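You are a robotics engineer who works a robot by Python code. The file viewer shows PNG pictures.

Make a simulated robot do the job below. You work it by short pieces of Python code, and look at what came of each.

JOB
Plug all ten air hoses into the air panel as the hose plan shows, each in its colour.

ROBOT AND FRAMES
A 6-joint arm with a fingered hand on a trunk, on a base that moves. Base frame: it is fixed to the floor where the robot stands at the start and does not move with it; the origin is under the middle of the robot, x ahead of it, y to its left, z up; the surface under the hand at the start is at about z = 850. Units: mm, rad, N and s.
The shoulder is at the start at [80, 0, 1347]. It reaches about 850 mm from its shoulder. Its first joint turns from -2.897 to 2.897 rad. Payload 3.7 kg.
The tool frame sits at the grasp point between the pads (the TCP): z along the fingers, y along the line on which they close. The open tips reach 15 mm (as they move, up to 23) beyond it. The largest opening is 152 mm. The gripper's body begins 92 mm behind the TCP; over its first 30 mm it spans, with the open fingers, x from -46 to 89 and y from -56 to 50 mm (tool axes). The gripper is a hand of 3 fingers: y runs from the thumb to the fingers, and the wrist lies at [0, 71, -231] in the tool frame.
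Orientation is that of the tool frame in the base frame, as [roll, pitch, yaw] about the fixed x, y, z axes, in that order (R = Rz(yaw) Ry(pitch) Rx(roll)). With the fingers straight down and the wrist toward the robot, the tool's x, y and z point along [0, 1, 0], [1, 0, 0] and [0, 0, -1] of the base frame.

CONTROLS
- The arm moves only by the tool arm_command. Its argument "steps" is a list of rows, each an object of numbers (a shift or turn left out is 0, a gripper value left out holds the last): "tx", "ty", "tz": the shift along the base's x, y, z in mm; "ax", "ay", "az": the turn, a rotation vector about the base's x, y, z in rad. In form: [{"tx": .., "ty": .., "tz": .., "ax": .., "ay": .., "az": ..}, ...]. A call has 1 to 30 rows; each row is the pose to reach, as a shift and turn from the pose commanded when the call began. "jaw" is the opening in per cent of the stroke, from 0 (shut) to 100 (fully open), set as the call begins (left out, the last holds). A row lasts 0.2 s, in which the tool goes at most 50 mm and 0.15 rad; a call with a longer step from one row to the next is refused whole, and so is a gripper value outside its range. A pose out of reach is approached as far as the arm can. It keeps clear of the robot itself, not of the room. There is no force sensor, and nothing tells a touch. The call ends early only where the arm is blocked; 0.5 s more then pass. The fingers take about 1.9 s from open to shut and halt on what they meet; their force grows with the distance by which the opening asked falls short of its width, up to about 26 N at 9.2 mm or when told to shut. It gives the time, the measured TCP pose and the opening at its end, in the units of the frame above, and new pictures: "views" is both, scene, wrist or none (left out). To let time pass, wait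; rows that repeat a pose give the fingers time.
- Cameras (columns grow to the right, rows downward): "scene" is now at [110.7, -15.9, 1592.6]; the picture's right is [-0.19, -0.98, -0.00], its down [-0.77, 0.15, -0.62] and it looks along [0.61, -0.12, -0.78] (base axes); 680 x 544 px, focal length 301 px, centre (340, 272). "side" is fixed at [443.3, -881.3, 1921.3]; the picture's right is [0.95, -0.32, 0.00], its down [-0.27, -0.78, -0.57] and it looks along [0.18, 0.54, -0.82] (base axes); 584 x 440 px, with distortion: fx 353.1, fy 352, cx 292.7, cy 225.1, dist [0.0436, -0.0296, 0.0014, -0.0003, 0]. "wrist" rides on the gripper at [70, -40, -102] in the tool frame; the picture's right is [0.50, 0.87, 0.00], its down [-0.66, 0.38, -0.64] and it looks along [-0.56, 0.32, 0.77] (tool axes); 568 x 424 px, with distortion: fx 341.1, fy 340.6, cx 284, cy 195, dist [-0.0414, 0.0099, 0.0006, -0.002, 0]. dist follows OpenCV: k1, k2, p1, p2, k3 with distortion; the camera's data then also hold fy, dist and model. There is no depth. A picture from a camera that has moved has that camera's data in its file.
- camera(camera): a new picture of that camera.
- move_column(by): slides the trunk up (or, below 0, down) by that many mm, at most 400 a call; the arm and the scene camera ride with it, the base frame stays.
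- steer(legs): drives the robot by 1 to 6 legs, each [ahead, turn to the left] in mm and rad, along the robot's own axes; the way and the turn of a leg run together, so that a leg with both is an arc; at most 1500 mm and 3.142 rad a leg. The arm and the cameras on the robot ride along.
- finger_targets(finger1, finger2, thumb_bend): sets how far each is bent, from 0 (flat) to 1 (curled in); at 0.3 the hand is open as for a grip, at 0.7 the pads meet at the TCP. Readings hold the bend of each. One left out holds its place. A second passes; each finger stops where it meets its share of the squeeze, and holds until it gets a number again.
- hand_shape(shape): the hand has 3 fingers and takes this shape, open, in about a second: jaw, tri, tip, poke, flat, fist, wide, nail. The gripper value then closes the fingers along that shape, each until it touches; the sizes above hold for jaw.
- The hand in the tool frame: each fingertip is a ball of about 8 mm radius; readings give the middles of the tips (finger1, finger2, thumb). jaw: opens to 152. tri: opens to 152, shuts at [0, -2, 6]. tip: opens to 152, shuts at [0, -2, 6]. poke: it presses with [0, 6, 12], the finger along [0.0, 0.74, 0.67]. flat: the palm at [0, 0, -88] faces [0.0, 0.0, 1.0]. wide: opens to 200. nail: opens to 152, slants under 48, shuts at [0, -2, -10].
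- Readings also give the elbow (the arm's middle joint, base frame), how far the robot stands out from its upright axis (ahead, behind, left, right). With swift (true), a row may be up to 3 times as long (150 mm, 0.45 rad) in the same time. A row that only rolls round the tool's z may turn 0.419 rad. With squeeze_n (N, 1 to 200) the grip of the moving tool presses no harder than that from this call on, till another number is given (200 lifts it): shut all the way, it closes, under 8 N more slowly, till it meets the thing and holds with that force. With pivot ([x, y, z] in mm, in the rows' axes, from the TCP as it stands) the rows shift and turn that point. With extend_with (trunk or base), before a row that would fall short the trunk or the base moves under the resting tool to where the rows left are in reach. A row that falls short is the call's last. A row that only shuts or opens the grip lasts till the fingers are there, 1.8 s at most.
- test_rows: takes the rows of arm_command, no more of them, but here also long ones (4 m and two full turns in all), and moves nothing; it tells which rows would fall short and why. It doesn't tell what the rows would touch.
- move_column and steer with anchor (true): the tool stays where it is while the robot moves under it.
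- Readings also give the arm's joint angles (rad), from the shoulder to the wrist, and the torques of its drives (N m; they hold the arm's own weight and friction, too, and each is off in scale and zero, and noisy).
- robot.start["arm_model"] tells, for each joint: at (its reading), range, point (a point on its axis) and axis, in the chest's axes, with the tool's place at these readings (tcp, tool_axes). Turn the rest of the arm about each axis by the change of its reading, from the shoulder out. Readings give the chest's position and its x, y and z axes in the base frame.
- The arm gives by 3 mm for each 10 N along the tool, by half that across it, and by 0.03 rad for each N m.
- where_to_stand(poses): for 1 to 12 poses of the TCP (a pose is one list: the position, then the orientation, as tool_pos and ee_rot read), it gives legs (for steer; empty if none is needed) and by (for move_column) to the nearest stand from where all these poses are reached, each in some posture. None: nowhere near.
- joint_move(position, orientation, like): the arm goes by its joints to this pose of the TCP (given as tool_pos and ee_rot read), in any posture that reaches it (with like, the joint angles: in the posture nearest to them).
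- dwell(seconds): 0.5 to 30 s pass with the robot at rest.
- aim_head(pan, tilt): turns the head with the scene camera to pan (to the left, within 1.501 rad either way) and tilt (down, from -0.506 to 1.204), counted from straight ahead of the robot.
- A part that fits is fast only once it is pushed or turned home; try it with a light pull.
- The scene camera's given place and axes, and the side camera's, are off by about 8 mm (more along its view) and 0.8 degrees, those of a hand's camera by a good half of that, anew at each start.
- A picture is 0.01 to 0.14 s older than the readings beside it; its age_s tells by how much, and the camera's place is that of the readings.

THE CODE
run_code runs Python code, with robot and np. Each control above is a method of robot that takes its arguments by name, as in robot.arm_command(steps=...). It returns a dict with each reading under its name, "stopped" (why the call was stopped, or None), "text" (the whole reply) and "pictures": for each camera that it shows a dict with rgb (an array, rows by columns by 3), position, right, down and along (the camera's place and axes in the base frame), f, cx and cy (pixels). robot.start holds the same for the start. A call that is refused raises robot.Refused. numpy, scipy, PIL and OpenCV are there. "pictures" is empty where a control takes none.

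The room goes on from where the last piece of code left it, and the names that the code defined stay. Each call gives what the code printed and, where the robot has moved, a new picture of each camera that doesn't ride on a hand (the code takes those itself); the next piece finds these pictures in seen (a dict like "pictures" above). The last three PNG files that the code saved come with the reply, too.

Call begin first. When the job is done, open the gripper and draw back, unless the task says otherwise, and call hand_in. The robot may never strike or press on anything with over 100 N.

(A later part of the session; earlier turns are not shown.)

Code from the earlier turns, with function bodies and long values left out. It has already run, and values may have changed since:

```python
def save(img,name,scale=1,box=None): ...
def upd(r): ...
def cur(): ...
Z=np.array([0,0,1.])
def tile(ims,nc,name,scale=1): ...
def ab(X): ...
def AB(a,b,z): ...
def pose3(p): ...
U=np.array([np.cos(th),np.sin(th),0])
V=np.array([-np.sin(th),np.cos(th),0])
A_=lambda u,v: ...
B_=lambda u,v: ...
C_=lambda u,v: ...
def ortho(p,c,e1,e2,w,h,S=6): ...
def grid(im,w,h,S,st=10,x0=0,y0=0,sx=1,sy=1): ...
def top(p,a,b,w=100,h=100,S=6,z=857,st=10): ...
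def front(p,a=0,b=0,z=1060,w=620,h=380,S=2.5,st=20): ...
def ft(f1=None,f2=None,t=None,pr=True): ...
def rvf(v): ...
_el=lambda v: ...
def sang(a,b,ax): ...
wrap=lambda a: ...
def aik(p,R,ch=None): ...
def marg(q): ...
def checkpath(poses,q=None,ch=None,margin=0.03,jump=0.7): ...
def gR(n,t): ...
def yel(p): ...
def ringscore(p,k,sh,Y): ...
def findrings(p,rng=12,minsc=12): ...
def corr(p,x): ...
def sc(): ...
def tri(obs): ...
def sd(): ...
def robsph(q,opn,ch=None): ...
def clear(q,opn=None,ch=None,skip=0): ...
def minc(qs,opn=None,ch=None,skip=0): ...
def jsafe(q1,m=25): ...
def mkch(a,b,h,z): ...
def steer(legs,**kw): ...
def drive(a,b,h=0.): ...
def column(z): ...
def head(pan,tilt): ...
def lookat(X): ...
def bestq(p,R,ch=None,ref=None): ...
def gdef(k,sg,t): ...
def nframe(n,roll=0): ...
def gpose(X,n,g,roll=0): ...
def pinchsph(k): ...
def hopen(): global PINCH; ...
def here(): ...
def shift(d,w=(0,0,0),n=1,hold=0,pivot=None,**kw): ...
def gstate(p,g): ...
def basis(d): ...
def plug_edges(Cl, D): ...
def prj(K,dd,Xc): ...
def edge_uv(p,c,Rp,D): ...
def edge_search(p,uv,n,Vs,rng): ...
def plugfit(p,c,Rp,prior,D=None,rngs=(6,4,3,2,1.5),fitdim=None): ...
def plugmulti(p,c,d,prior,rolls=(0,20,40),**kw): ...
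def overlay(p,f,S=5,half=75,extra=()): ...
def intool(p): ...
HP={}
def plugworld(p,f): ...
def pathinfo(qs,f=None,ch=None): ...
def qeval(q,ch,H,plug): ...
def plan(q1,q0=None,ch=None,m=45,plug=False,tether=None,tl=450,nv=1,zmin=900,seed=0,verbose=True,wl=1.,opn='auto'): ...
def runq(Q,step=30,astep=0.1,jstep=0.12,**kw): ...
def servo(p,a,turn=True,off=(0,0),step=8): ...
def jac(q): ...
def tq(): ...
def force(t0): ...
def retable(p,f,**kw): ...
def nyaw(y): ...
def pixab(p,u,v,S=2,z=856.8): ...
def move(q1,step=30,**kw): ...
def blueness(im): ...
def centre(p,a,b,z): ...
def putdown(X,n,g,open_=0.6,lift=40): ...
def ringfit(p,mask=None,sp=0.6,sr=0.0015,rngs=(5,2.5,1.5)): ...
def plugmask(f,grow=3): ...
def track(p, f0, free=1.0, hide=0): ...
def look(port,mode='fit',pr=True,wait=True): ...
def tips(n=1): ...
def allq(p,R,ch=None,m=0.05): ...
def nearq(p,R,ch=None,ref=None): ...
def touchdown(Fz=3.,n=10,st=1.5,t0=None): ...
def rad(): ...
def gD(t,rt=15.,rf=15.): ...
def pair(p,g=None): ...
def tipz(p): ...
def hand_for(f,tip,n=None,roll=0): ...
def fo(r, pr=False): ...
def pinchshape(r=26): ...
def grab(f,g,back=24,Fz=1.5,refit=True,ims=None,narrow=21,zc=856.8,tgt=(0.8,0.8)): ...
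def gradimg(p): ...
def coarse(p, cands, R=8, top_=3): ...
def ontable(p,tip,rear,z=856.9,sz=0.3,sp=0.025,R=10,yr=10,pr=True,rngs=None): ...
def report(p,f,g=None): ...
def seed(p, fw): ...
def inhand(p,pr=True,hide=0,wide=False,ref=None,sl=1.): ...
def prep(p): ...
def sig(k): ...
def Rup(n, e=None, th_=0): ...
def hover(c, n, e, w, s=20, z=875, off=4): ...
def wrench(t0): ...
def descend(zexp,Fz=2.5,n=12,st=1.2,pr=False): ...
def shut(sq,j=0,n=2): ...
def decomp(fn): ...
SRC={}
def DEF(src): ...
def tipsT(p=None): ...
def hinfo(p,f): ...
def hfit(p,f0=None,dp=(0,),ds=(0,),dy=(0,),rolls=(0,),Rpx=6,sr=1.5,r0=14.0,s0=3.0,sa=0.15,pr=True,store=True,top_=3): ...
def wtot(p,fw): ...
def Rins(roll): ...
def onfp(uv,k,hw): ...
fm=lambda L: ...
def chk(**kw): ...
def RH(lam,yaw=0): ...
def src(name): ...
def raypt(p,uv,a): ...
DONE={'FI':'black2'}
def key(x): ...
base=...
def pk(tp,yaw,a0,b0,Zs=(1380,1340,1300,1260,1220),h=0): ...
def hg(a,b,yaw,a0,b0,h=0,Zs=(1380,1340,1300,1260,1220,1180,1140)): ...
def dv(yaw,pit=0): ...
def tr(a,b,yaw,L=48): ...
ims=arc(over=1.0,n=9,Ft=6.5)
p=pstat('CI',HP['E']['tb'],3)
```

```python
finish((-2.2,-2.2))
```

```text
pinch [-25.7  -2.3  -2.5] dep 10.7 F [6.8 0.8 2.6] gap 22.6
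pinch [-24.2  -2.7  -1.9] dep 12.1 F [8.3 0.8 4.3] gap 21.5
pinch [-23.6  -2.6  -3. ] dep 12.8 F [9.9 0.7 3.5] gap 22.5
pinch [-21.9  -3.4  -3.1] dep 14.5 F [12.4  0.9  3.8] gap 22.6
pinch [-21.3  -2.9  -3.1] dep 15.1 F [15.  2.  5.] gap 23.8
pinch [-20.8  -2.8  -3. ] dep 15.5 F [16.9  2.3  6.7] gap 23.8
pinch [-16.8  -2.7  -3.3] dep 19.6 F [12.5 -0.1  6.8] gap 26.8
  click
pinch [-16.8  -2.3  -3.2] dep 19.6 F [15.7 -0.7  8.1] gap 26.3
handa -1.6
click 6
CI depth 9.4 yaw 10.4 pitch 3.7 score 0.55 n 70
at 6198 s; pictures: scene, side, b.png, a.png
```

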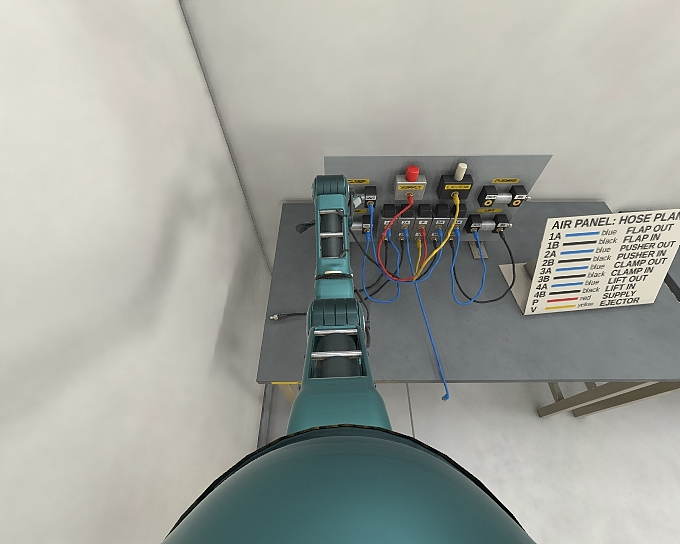

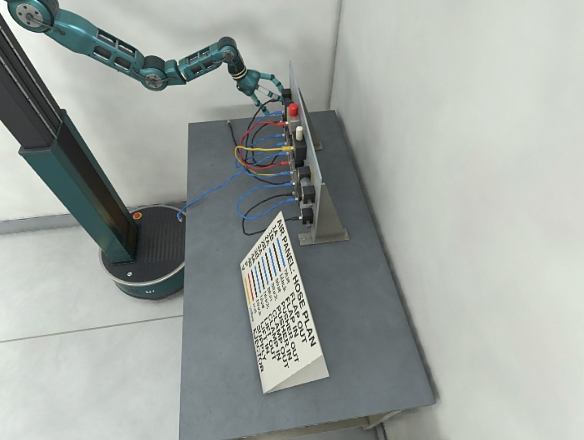

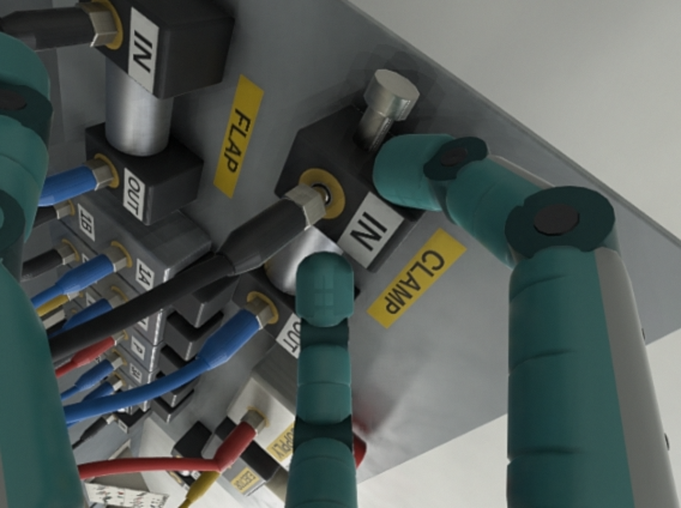

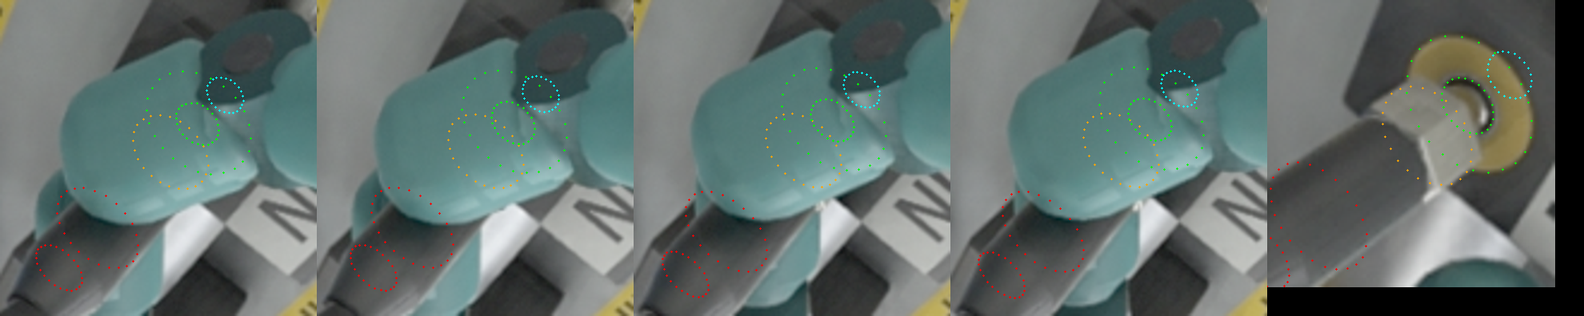

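```python
for n in ('chuckopts','chuckon','chuckpush','Rch','jcarry','chuckout'):
    try: print(src(n))
    except Exception as e: print(n,e)
zoomside(); print(ab(cur()[0]))
```

```text
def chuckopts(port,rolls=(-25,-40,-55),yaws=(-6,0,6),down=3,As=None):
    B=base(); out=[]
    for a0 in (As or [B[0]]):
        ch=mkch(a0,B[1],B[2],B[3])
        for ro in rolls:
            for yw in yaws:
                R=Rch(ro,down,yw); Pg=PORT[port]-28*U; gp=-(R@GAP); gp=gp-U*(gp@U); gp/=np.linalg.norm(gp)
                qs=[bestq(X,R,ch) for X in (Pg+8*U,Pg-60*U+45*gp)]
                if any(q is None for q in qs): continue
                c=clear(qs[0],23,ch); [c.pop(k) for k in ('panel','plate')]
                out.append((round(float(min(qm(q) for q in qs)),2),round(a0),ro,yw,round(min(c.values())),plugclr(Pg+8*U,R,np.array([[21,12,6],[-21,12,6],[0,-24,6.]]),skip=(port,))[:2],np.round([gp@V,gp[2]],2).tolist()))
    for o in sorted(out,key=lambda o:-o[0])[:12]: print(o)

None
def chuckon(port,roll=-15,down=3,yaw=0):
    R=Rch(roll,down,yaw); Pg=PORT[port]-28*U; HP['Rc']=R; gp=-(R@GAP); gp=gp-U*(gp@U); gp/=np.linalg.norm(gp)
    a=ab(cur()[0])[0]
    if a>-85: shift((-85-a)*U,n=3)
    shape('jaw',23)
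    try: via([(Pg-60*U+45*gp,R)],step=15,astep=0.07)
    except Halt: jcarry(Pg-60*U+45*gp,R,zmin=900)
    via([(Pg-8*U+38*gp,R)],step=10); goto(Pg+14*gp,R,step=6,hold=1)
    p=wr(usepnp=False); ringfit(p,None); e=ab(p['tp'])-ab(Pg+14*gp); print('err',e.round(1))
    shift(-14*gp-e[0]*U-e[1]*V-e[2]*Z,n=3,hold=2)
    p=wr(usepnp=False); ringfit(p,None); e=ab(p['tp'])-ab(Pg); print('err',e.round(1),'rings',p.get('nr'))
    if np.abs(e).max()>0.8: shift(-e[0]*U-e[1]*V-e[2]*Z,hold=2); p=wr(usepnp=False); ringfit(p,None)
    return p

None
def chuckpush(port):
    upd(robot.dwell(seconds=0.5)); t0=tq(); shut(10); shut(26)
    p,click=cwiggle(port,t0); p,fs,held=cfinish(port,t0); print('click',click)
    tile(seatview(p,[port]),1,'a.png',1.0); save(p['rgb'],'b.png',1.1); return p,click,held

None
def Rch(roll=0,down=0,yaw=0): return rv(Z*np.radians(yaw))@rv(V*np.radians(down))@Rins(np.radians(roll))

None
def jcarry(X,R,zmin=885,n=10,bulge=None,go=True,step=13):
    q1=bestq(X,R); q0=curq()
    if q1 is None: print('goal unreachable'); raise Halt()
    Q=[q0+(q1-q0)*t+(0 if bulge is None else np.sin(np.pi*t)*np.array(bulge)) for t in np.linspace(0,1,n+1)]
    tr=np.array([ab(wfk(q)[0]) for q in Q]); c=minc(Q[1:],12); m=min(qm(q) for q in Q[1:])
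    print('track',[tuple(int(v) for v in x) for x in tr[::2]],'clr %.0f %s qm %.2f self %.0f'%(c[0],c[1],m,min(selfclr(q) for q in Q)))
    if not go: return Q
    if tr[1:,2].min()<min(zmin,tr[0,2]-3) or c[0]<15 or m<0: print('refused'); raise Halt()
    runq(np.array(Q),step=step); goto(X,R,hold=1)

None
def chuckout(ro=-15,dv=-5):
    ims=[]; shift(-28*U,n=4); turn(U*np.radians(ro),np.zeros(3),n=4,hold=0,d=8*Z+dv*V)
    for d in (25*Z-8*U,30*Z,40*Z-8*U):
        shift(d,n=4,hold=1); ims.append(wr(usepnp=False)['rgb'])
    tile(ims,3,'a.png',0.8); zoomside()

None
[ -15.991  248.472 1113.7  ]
at 6198 s; pictures: z.png
```

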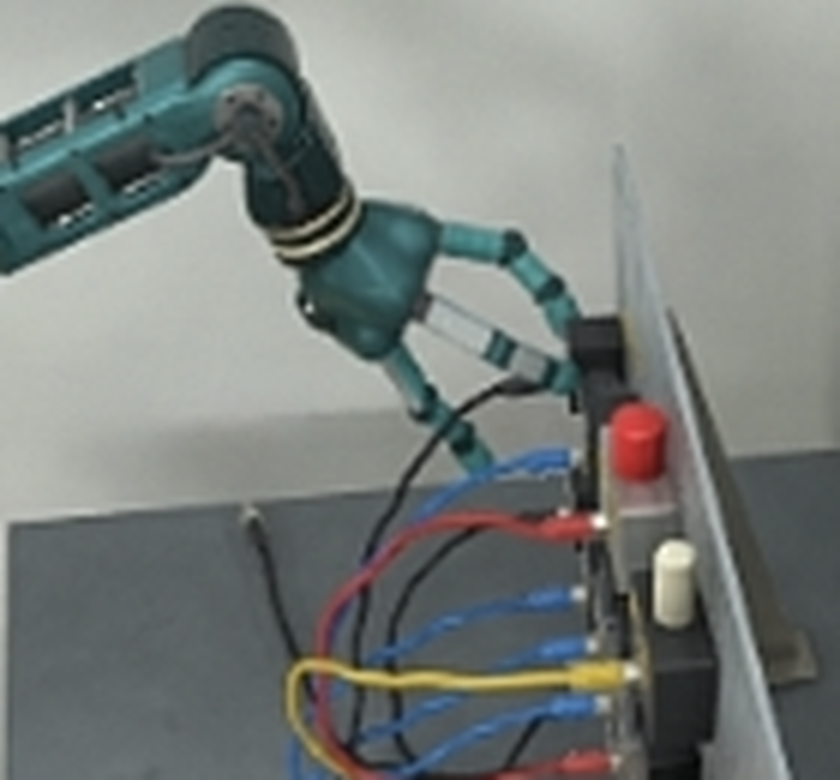

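```python
backout(ds=((-20,10,10),(-25,12,30),(-25,5,35)))
zoomside(); chuckopts('CI',rolls=(-10,-25,-40,-55),As=[base()[0],-800,-830,-860])
```

```text
True (np.float64(11.792664053264879), 'panel')
(0.52, -767, -40, -6, 48, (np.float64(19.0), 'CO'), [0.64, 0.77])
(0.52, -767, -55, -6, 49, (np.float64(27.4), 'CO'), [0.82, 0.58])
(0.52, -767, -55, 0, 50, (np.float64(23.8), 'CO'), [0.82, 0.57])
(0.51, -767, -25, -6, 48, (np.float64(17.4), 'CO'), [0.42, 0.91])
(0.51, -767, -40, 0, 50, (np.float64(13.8), 'CO'), [0.64, 0.77])
(0.51, -767, -55, 6, 48, (np.float64(20.3), 'CO'), [0.82, 0.57])
(0.49, -767, -25, 0, 49, (np.float64(11.5), 'CO'), [0.42, 0.91])
(0.49, -767, -40, 6, 48, (np.float64(8.2), 'CO'), [0.64, 0.77])
(0.48, -767, -10, -6, 49, (np.float64(23.7), 'CO'), [0.17, 0.99])
(0.46, -767, -10, 0, 49, (np.float64(19.0), 'CO'), [0.17, 0.98])
(0.46, -767, -25, 6, 48, (np.float64(5.1), 'CO'), [0.43, 0.91])
(0.42, -767, -10, 6, 49, (np.float64(14.1), 'CO'), [0.18, 0.98])
at 6204 s; pictures: scene, side, c.png, z.png
```

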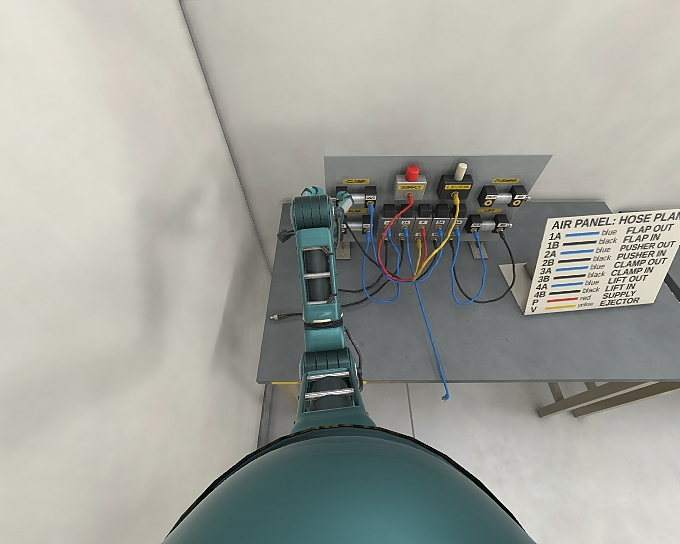

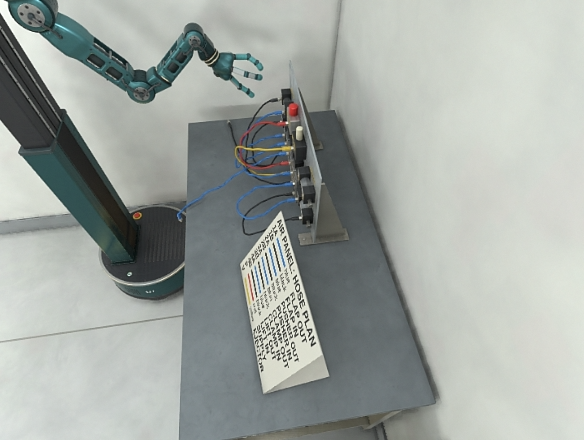

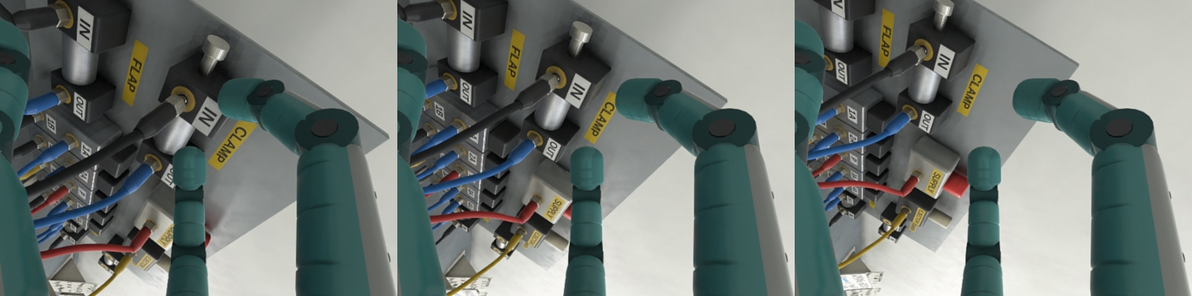

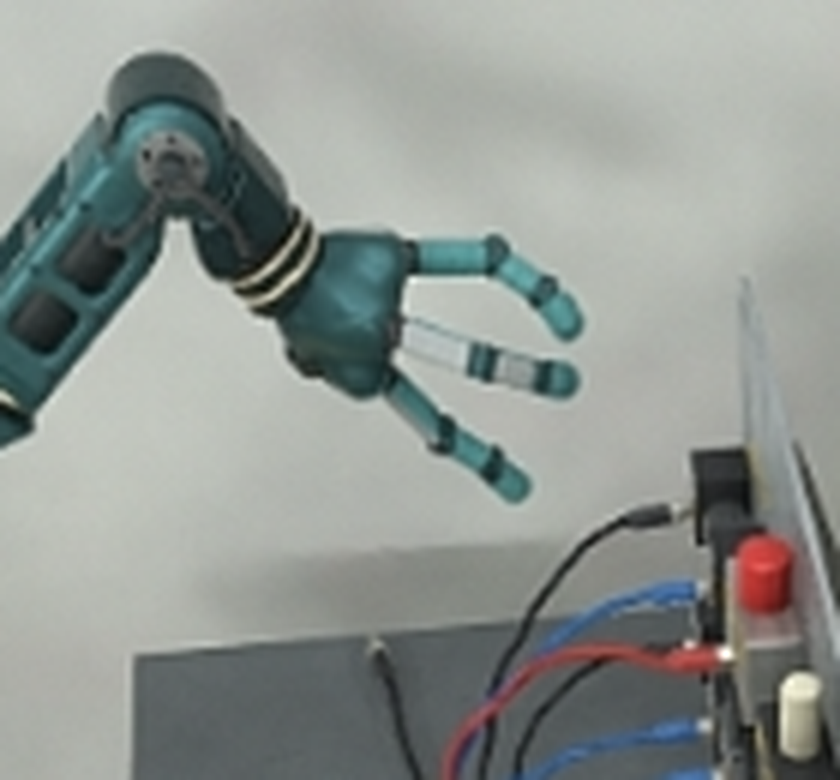

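```python
shape('jaw',23)
with loops(): jcarry(AB(-125,290,1175),Rch(-48,3,-2),zmin=1120)
p=chuckon('CI',-48,3,-2); save(p['rgb'],'b.png',1.3); zoomside()
```

```text
track [(-83, 276, 1188), (-88, 280, 1182), (-95, 283, 1178), (-104, 286, 1175), (-113, 288, 1174), (-125, 289, 1174)] clr 69 panel qm 0.29 self 185
err [0.2 1.1 1.2]
err [-0.6  0.  -0.1] rings 64
at 6227 s; pictures: scene, side, b.png, z.png
```

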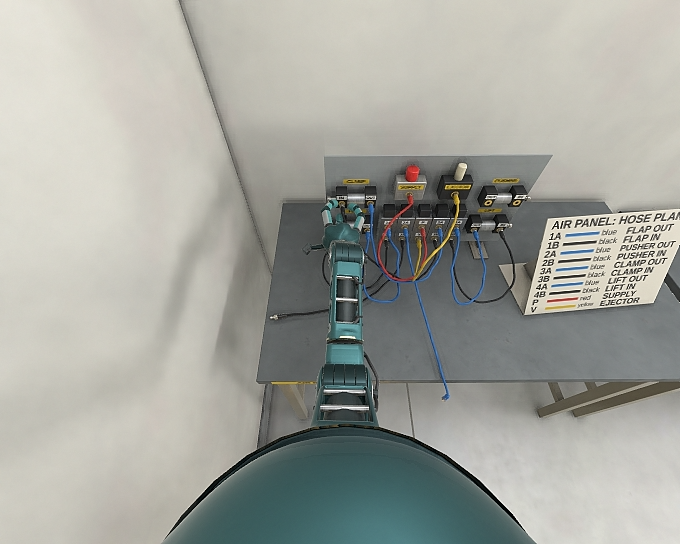

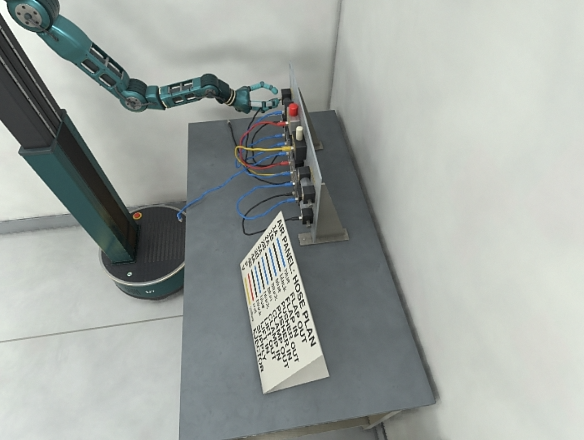

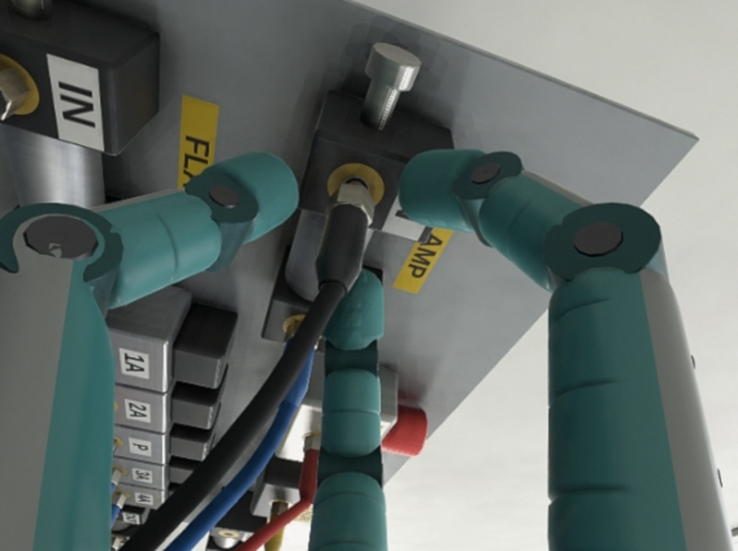

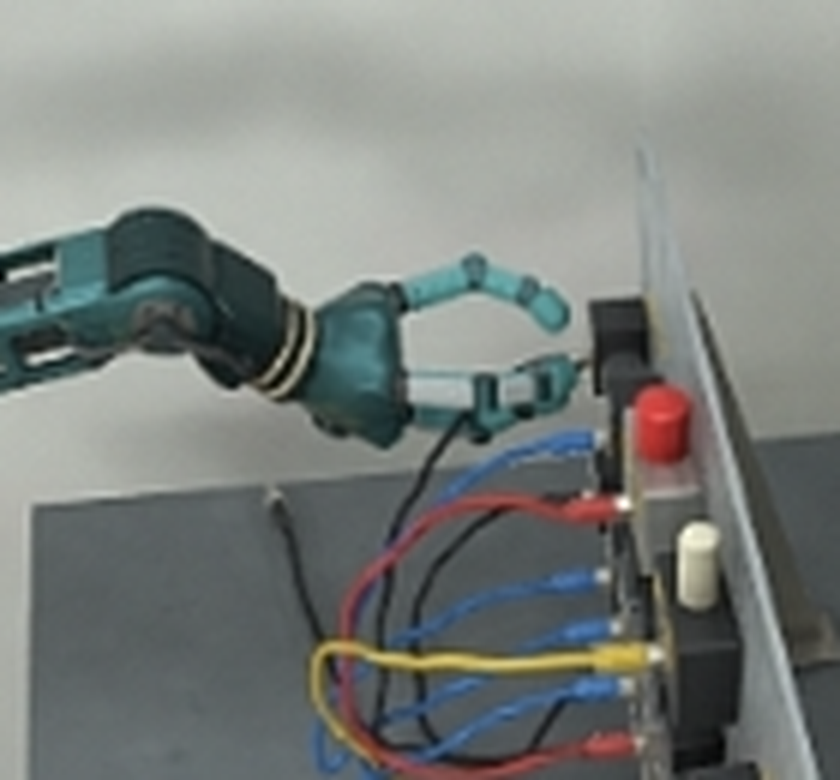

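```python
shift(-3*U,hold=1)
p,click,held=chuckpush('CI')
```

```text
opening 10.8 [[9.2, 5.2, 5.8], [-11.1, 6.5, 5.6], [0.2, -13.8, 5.5]]
opening 10.0 [[8.0, 5.4, 4.5], [-10.7, 5.3, 6.0], [0.4, -13.7, 6.3]]
tcp [-30.    0.1   0.2] F [ 0.6  0.  -1.7] r [ 9.6 11.9 12.4] z [4. 6. 5.]
tcp [-29.7   0.3   0.1] F [ 2.2  0.  -0.4] r [ 9.6 11.9 12. ] z [4. 6. 5.]
tcp [-29.3   0.3  -0.1] F [ 9.5  0.2 -1.1] r [ 9.6 12.3 12. ] z [4. 5. 5.]
tcp [-28.4   0.2  -0.1] F [15.9  0.1 -1.6] r [ 8.3 12.3 12. ] z [4. 5. 5.]
tcp [-27.6   0.5   0. ] F [21.3  0.1 -2.2] r [ 8.3 12.3 12. ] z [4. 5. 5.]
tcp [-27.6   0.5  -0.2] F [21.   0.1 -3.2] r [ 8.3 12.3 12. ] z [4. 5. 5.]
tcp [-27.2   0.9   0. ] F [20.9  1.7 -2.2] r [ 8.3 12.3 12. ] z [4. 5. 5.]
tcp [-27.    0.5   0.3] F [21.3 -0.5 -1.2] r [ 8.3 12.3 12. ] z [4. 5. 5.]
tcp [-27.    0.3   0.2] F [20.9 -2.5 -1.9] r [ 8.3 12.3 12. ] z [4. 5. 5.]
tcp [-26.9   0.7  -0.4] F [20.6 -0.4 -5.2] r [ 8.3 12.3 12. ] z [4. 5. 5.]
tcp [-26.5   1.3   0.1] F [21.2  2.7 -2.3] r [ 8.3 12.3 12. ] z [4. 5. 5.]
tcp [-26.2   0.7   0.9] F [19.  -0.3  1.1] r [ 8.3 12.3 12. ] z [4. 5. 5.]
tcp [-26.3   0.4   0.6] F [18.8 -4.3 -1.8] r [ 8.3 12.3 12. ] z [4. 5. 5.]
tcp [-26.1   0.6   0.5] F [18.2 -0.7 -1.5] r [ 8.3 12.3 12. ] z [4. 5. 5.]
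tcp [-26.8   0.8   0.5] F [ 5.4 -0.1 -2. ] r [ 8.3 12.3 12. ] z [4. 5. 5.]
tcp [-27.2   0.7   0.8] F [ 1.3 -0.4 -0. ] r [ 8.3 12.5 13.4] z [4. 6. 5.]
tcp [-27.5   1.1   0.5] F [ 0.3 -0.7 -3.4] r [ 8.5 12.5 12.4] z [4. 6. 5.]
tcp [-27.6   1.    0.4] F [-4.1 -1.6 -2. ] r [ 8.5 12.5 12.4] z [4. 6. 5.]
tcp [-27.6   0.8   0.5] F [-6.7 -1.8 -1.5] r [ 8.5 12.5 12.4] z [4. 6. 5.]
CI depth 12.0 yaw 9.5 pitch 1.3 score 0.50 n 67
held in pull: True
click 0
at 6261 s; pictures: scene, side, a.png, b.png
```

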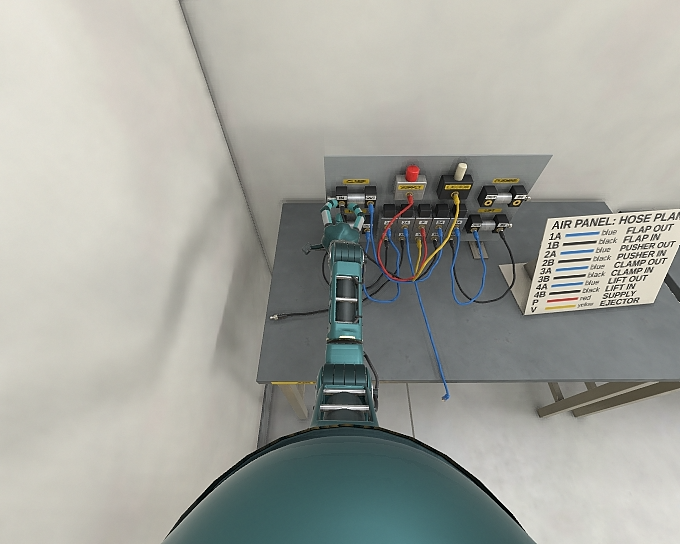

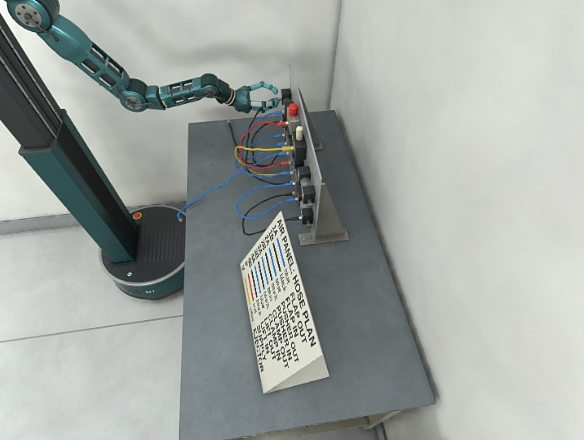

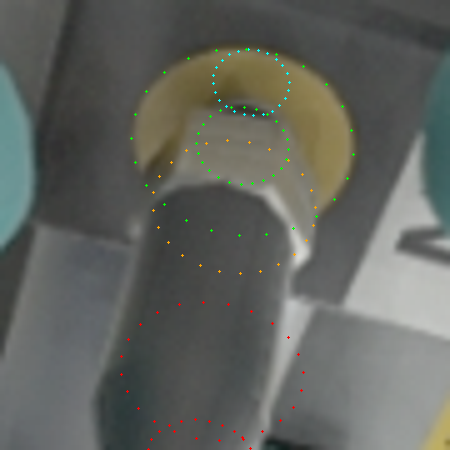

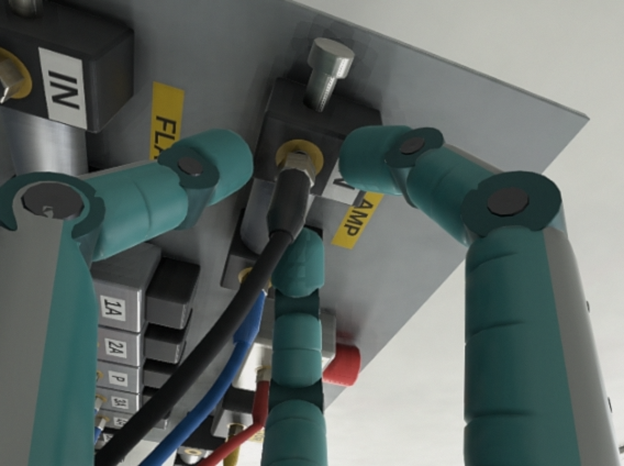

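```python
for n in ('cwiggle','cfinish','cstat','ccenter','calign'):
    try: print(src(n))
    except Exception as e: print(n,e)
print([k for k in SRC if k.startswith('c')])
```

```text
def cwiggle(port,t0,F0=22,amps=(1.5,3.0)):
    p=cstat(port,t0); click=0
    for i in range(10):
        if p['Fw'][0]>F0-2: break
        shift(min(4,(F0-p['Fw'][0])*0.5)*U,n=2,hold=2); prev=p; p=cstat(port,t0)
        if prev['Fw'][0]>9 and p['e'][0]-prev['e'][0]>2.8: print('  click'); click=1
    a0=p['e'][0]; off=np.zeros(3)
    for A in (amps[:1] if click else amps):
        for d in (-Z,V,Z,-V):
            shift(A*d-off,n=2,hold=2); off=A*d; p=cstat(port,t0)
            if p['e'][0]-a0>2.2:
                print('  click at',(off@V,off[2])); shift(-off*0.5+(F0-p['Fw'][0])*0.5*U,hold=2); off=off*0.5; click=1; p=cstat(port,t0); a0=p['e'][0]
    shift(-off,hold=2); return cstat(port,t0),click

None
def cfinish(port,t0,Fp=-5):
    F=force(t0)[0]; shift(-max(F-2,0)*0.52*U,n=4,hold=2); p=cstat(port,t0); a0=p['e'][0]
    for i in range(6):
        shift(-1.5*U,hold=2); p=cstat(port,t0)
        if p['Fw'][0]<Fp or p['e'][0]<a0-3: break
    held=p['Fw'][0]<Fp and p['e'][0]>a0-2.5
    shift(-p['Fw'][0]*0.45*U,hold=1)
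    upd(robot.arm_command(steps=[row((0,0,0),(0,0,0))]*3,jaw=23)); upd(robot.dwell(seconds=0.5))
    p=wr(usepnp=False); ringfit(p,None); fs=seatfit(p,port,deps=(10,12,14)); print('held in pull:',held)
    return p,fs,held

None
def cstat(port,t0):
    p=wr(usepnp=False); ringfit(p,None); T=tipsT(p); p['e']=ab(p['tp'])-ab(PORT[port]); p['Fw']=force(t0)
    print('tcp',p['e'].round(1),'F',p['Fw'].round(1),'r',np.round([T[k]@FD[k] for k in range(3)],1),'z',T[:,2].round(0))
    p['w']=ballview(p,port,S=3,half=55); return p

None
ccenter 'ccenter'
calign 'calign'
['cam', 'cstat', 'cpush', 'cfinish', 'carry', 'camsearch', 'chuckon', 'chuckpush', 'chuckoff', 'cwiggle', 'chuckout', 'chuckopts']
at 6261 s; pictures: none, as the robot has not moved
```

```python
DEF('''
def cst2(port,t0):
    p=wr(usepnp=False); ringfit(p,None); T=tipsT(p); p['e']=ab(p['tp'])-ab(PORT[port]); p['Fw']=force(t0)
    r=np.array([T[k]@FD[k] for k in range(3)]); c=(2/3)*sum(r[k]*FD[k] for k in range(3)); c[2]=T[:,2].mean()
    p['c']=ab(p['tp']+p['tR']@c)-ab(PORT[port])
    print('tcp',p['e'].round(1),'plug',p['c'].round(1),'F',p['Fw'].round(1),'r',r.round(1))
    p['w']=seatview(p,[port],S=4)[0]; return p
''')
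upd(robot.dwell(seconds=0.5)); shift(-3*U,hold=2); T0=tq(); shut(10); shut(26)
ims=[]
for i in range(3):
    p=cst2('CI',T0); ims.append(p['w']); shift(-p['c'][1]*V-p['c'][2]*Z,hold=2)
p=cst2('CI',T0); ims.append(p['w']); tile(ims,4,'a.png',1.0); save(p['rgb'],'b.png',1.3)
```

```text
opening 11.1 [[8.3, 5.4, 6.3], [-11.7, 6.8, 5.7], [-0.6, -14.2, 6.0]]
opening 12.1 [[7.7, 4.8, 5.1], [-10.9, 5.6, 5.0], [-0.2, -13.1, 5.1]]
tcp [-29.2   0.9   0.3] plug [-24.4  -0.9  -1. ] F [-4.  -0.8 -1. ] r [ 9.1 12.2 11.7]
tcp [-29.3   0.9   0.5] plug [-24.6  -0.8  -1.3] F [-6.  -0.5  0.3] r [ 9.1 12.2 12.6]
tcp [-29.3   1.3   1. ] plug [-24.8  -0.9  -1.3] F [-6.4  0.6  1.6] r [ 8.1 12.2 12.6]
tcp [-29.5   2.    2.2] plug [-24.7  -0.3   0.4] F [-4.6  1.8  4.1] r [ 8.1 12.2 11.8]
at 6270 s; pictures: scene, side, a.png, b.png
```

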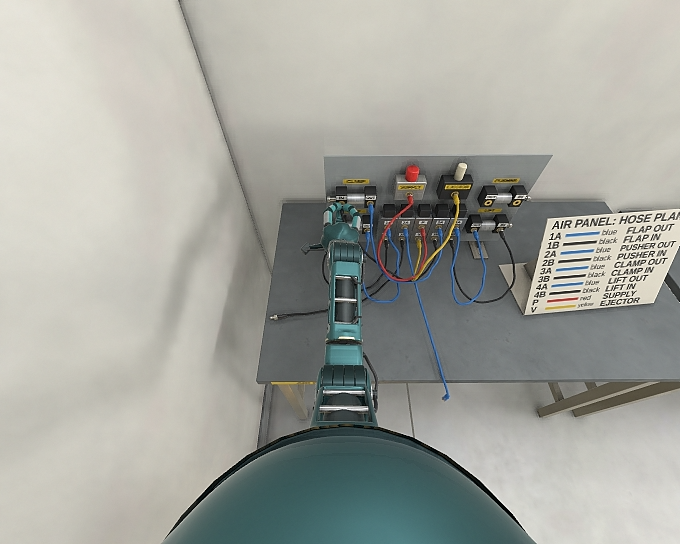

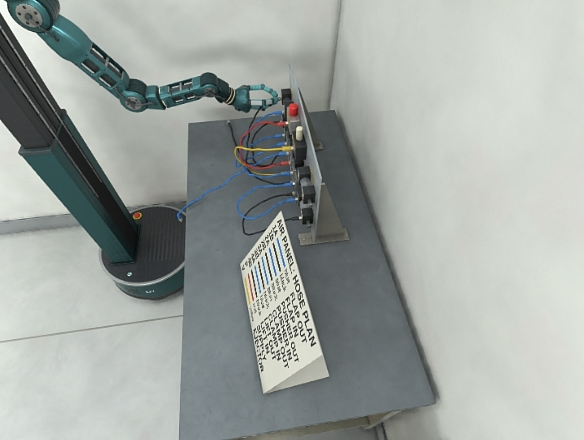

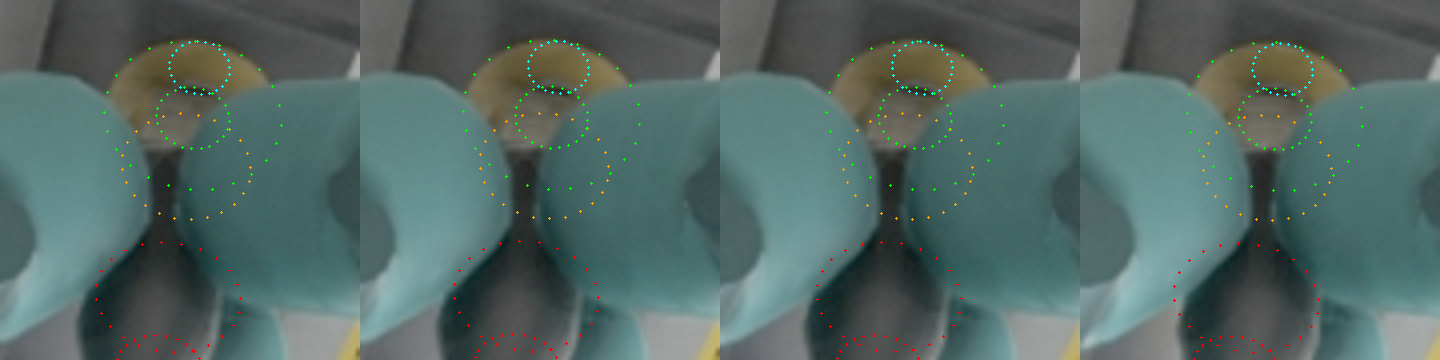

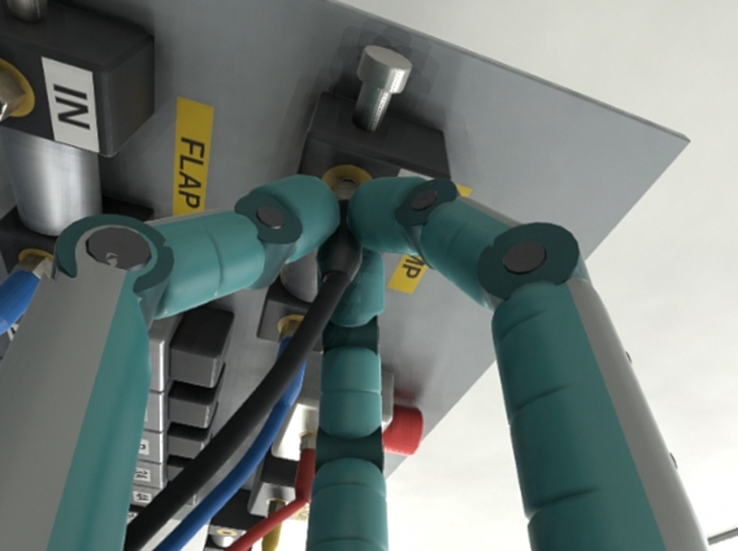

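```python
ims=[]
for i in range(6):
    shift(3*U,n=2,hold=2); p=cst2('CI',T0); ims.append(p['w'])
    if p['Fw'][0]>20: break
tile(ims,6,'a.png',0.7)
```

```text
tcp [-29.1   2.1   2.7] plug [-24.6  -0.1   1.2] F [2.3 2.3 3.3] r [ 8.3 12.2 11.5]
tcp [-28.7   2.2   2.7] plug [-24.2   0.3   1.5] F [5.  2.4 3.9] r [ 8.9 12.2 11.5]
tcp [-28.4   2.5   2.7] plug [-23.9   0.6   1.4] F [11.9  2.1  2.6] r [ 8.9 12.2 11.5]
tcp [-27.6   2.4   2.7] plug [-23.1   0.5   1.4] F [16.1  2.1  2.3] r [ 8.9 12.2 11.5]
tcp [-23.5   2.    2.1] plug [-19.    0.1   0.9] F [15.2  1.1  3.1] r [ 8.9 12.2 11.5]
tcp [-22.9   2.4   2.4] plug [-18.7   0.4  -0.3] F [19.1  0.9  2.2] r [ 8.1 12.2 13.2]
at 6281 s; pictures: scene, side, a.png
```

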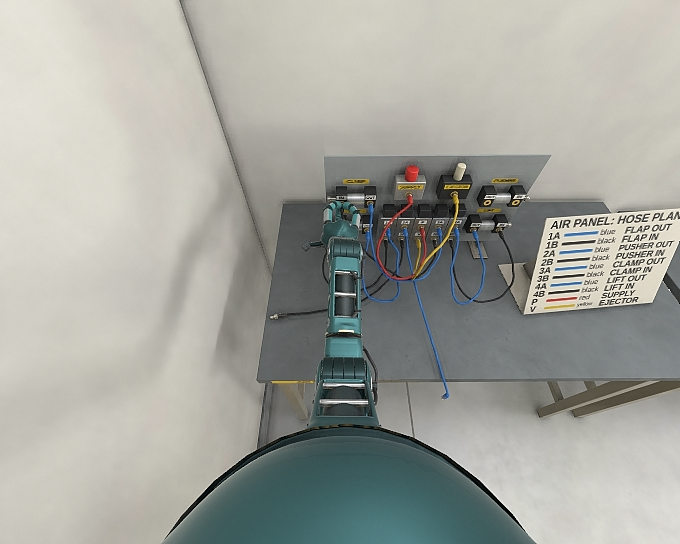

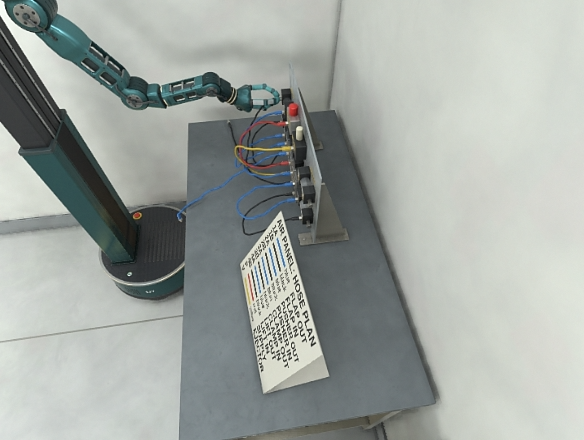

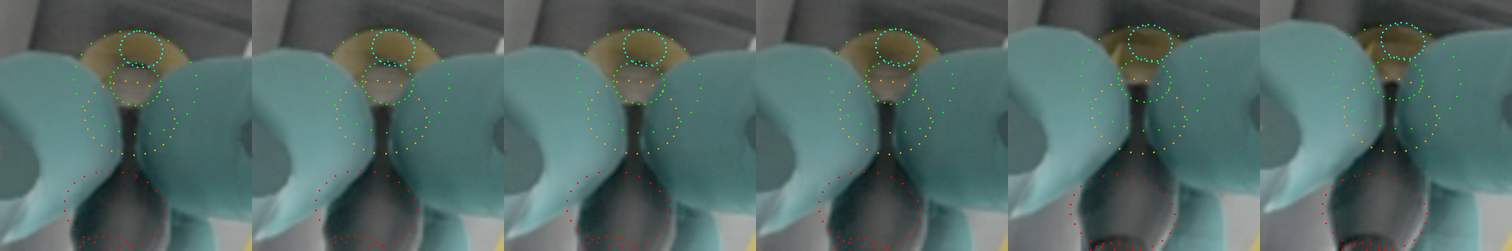

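```python
shift(2*U,hold=2); p=cst2('CI',T0)
p,fs,held=cfinish('CI',T0); tile(seatview(p,['CI']),1,'a.png',1.0); save(p['rgb'],'b.png',1.1)
```

```text
tcp [-22.    2.8   2.6] plug [-18.1  -0.   -0.6] F [24.1  0.5  0.8] r [ 6.9 12.4 13.2]
tcp [-22.9   2.9   2.9] F [ 3.4 -0.4  2.8] r [ 6.9 12.4 12.4] z [4. 4. 5.]
tcp [-23.2   2.7   3.1] F [-2.  -1.9  3.4] r [ 6.9 12.4 12.4] z [4. 4. 5.]
tcp [-23.6   2.7   2.9] F [-4.6 -1.   1.8] r [ 6.9 12.4 12.4] z [4. 4. 5.]
tcp [-23.7   2.6   3. ] F [-6.3 -0.5  2.7] r [ 6.9 12.4 12.4] z [4. 4. 5.]
CI depth 13.8 yaw 0.2 pitch -0.6 score 0.43 n 67
held in pull: True
at 6290 s; pictures: scene, side, a.png, b.png
```

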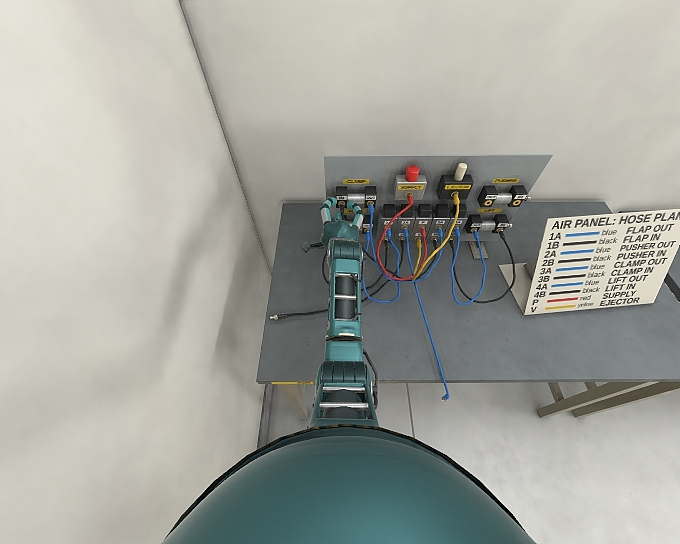

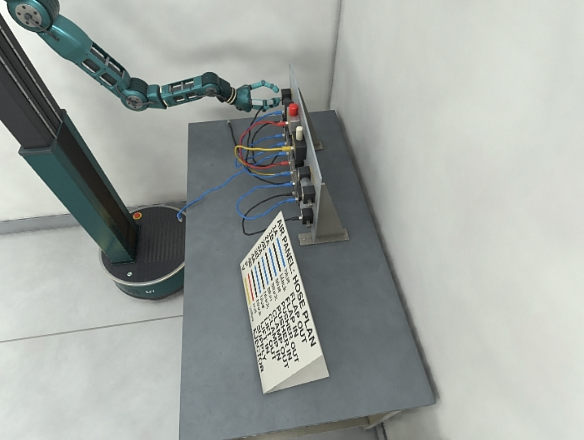

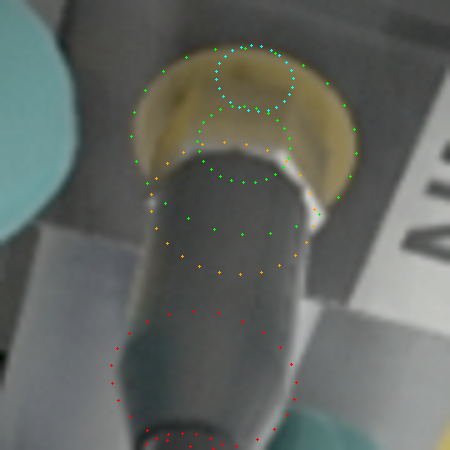

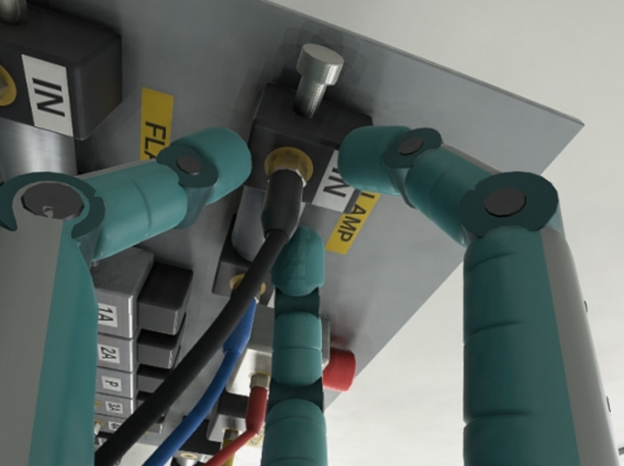

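```python
DONE['CI']=1
gp=0.74*V+0.67*Z
shift(-8*U,n=2); shift(38*gp-6*U,n=5); shift(-50*U+25*gp+10*Z,n=5,hold=1); zoomside()
shape('nail',24)
LOOPS['blkL']=([-200,0,900],[0,260,1050]); LOOPS['blkL2']=([-130,170,1000],[0,260,1112])
with loops(): p=steeplook('CI',['CI','FI','CO','FO'],offs=[(-80,100,150),(-80,60,160),(-80,0,170),(-70,120,120)],zmin=1120)
```

```text
(np.float64(0.3042552141379365), array([-0.019,  0.722,  1.481,  0.374, -1.726,  1.275]), (-80, 100, 150), 320, 0.35, 30, array([ -67.,  258., 1161.]))
plan ok True min clr 35 len 87 zmax 1161
at 6310 s; pictures: scene, side, z.png, a.png, b.png
```

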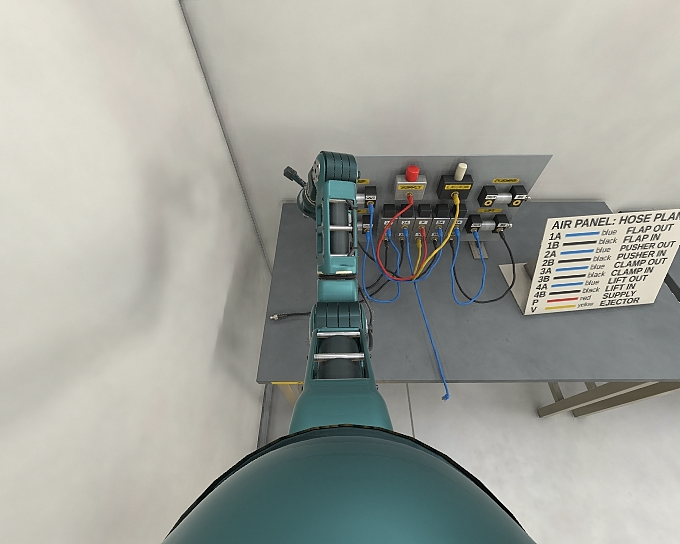

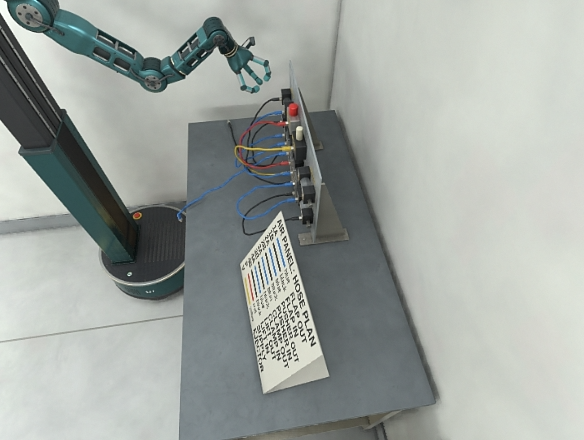

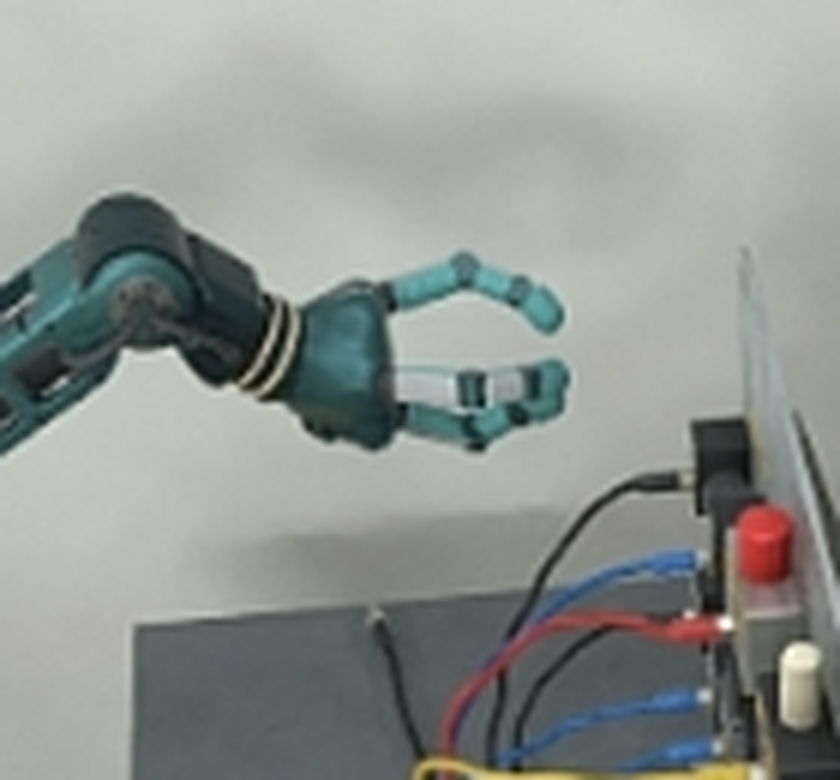

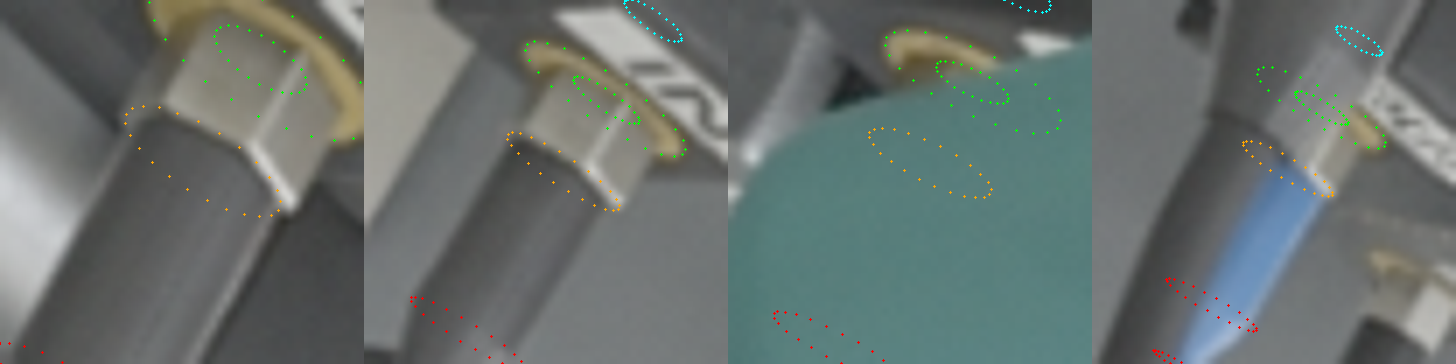

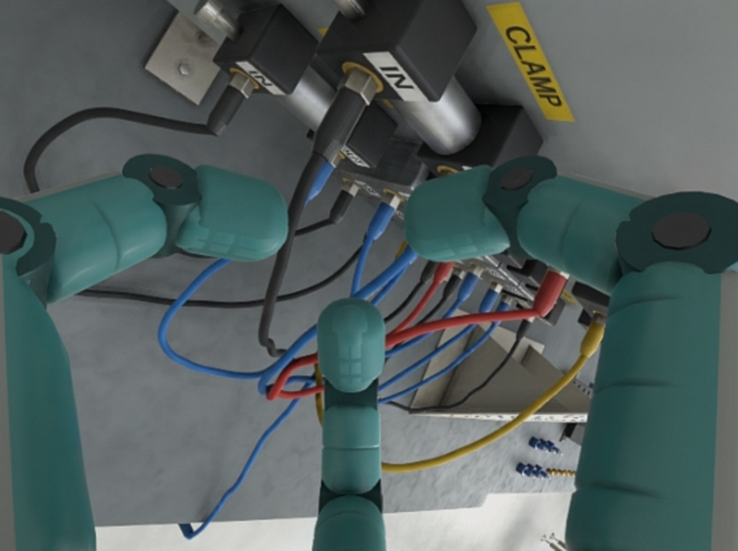

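```python
with loops(): park(b=420,a=-420,z=1200)
survey(b=80,w=860,a=-250,h=560,S=1.8)
s_=sd(); save(s_['rgb'],'z.png',5,(160,90,340,270))
```

```text
plan ok True min clr 35 len 296 zmax 1196
at 6321 s; pictures: scene, side, s.png, z.png
```

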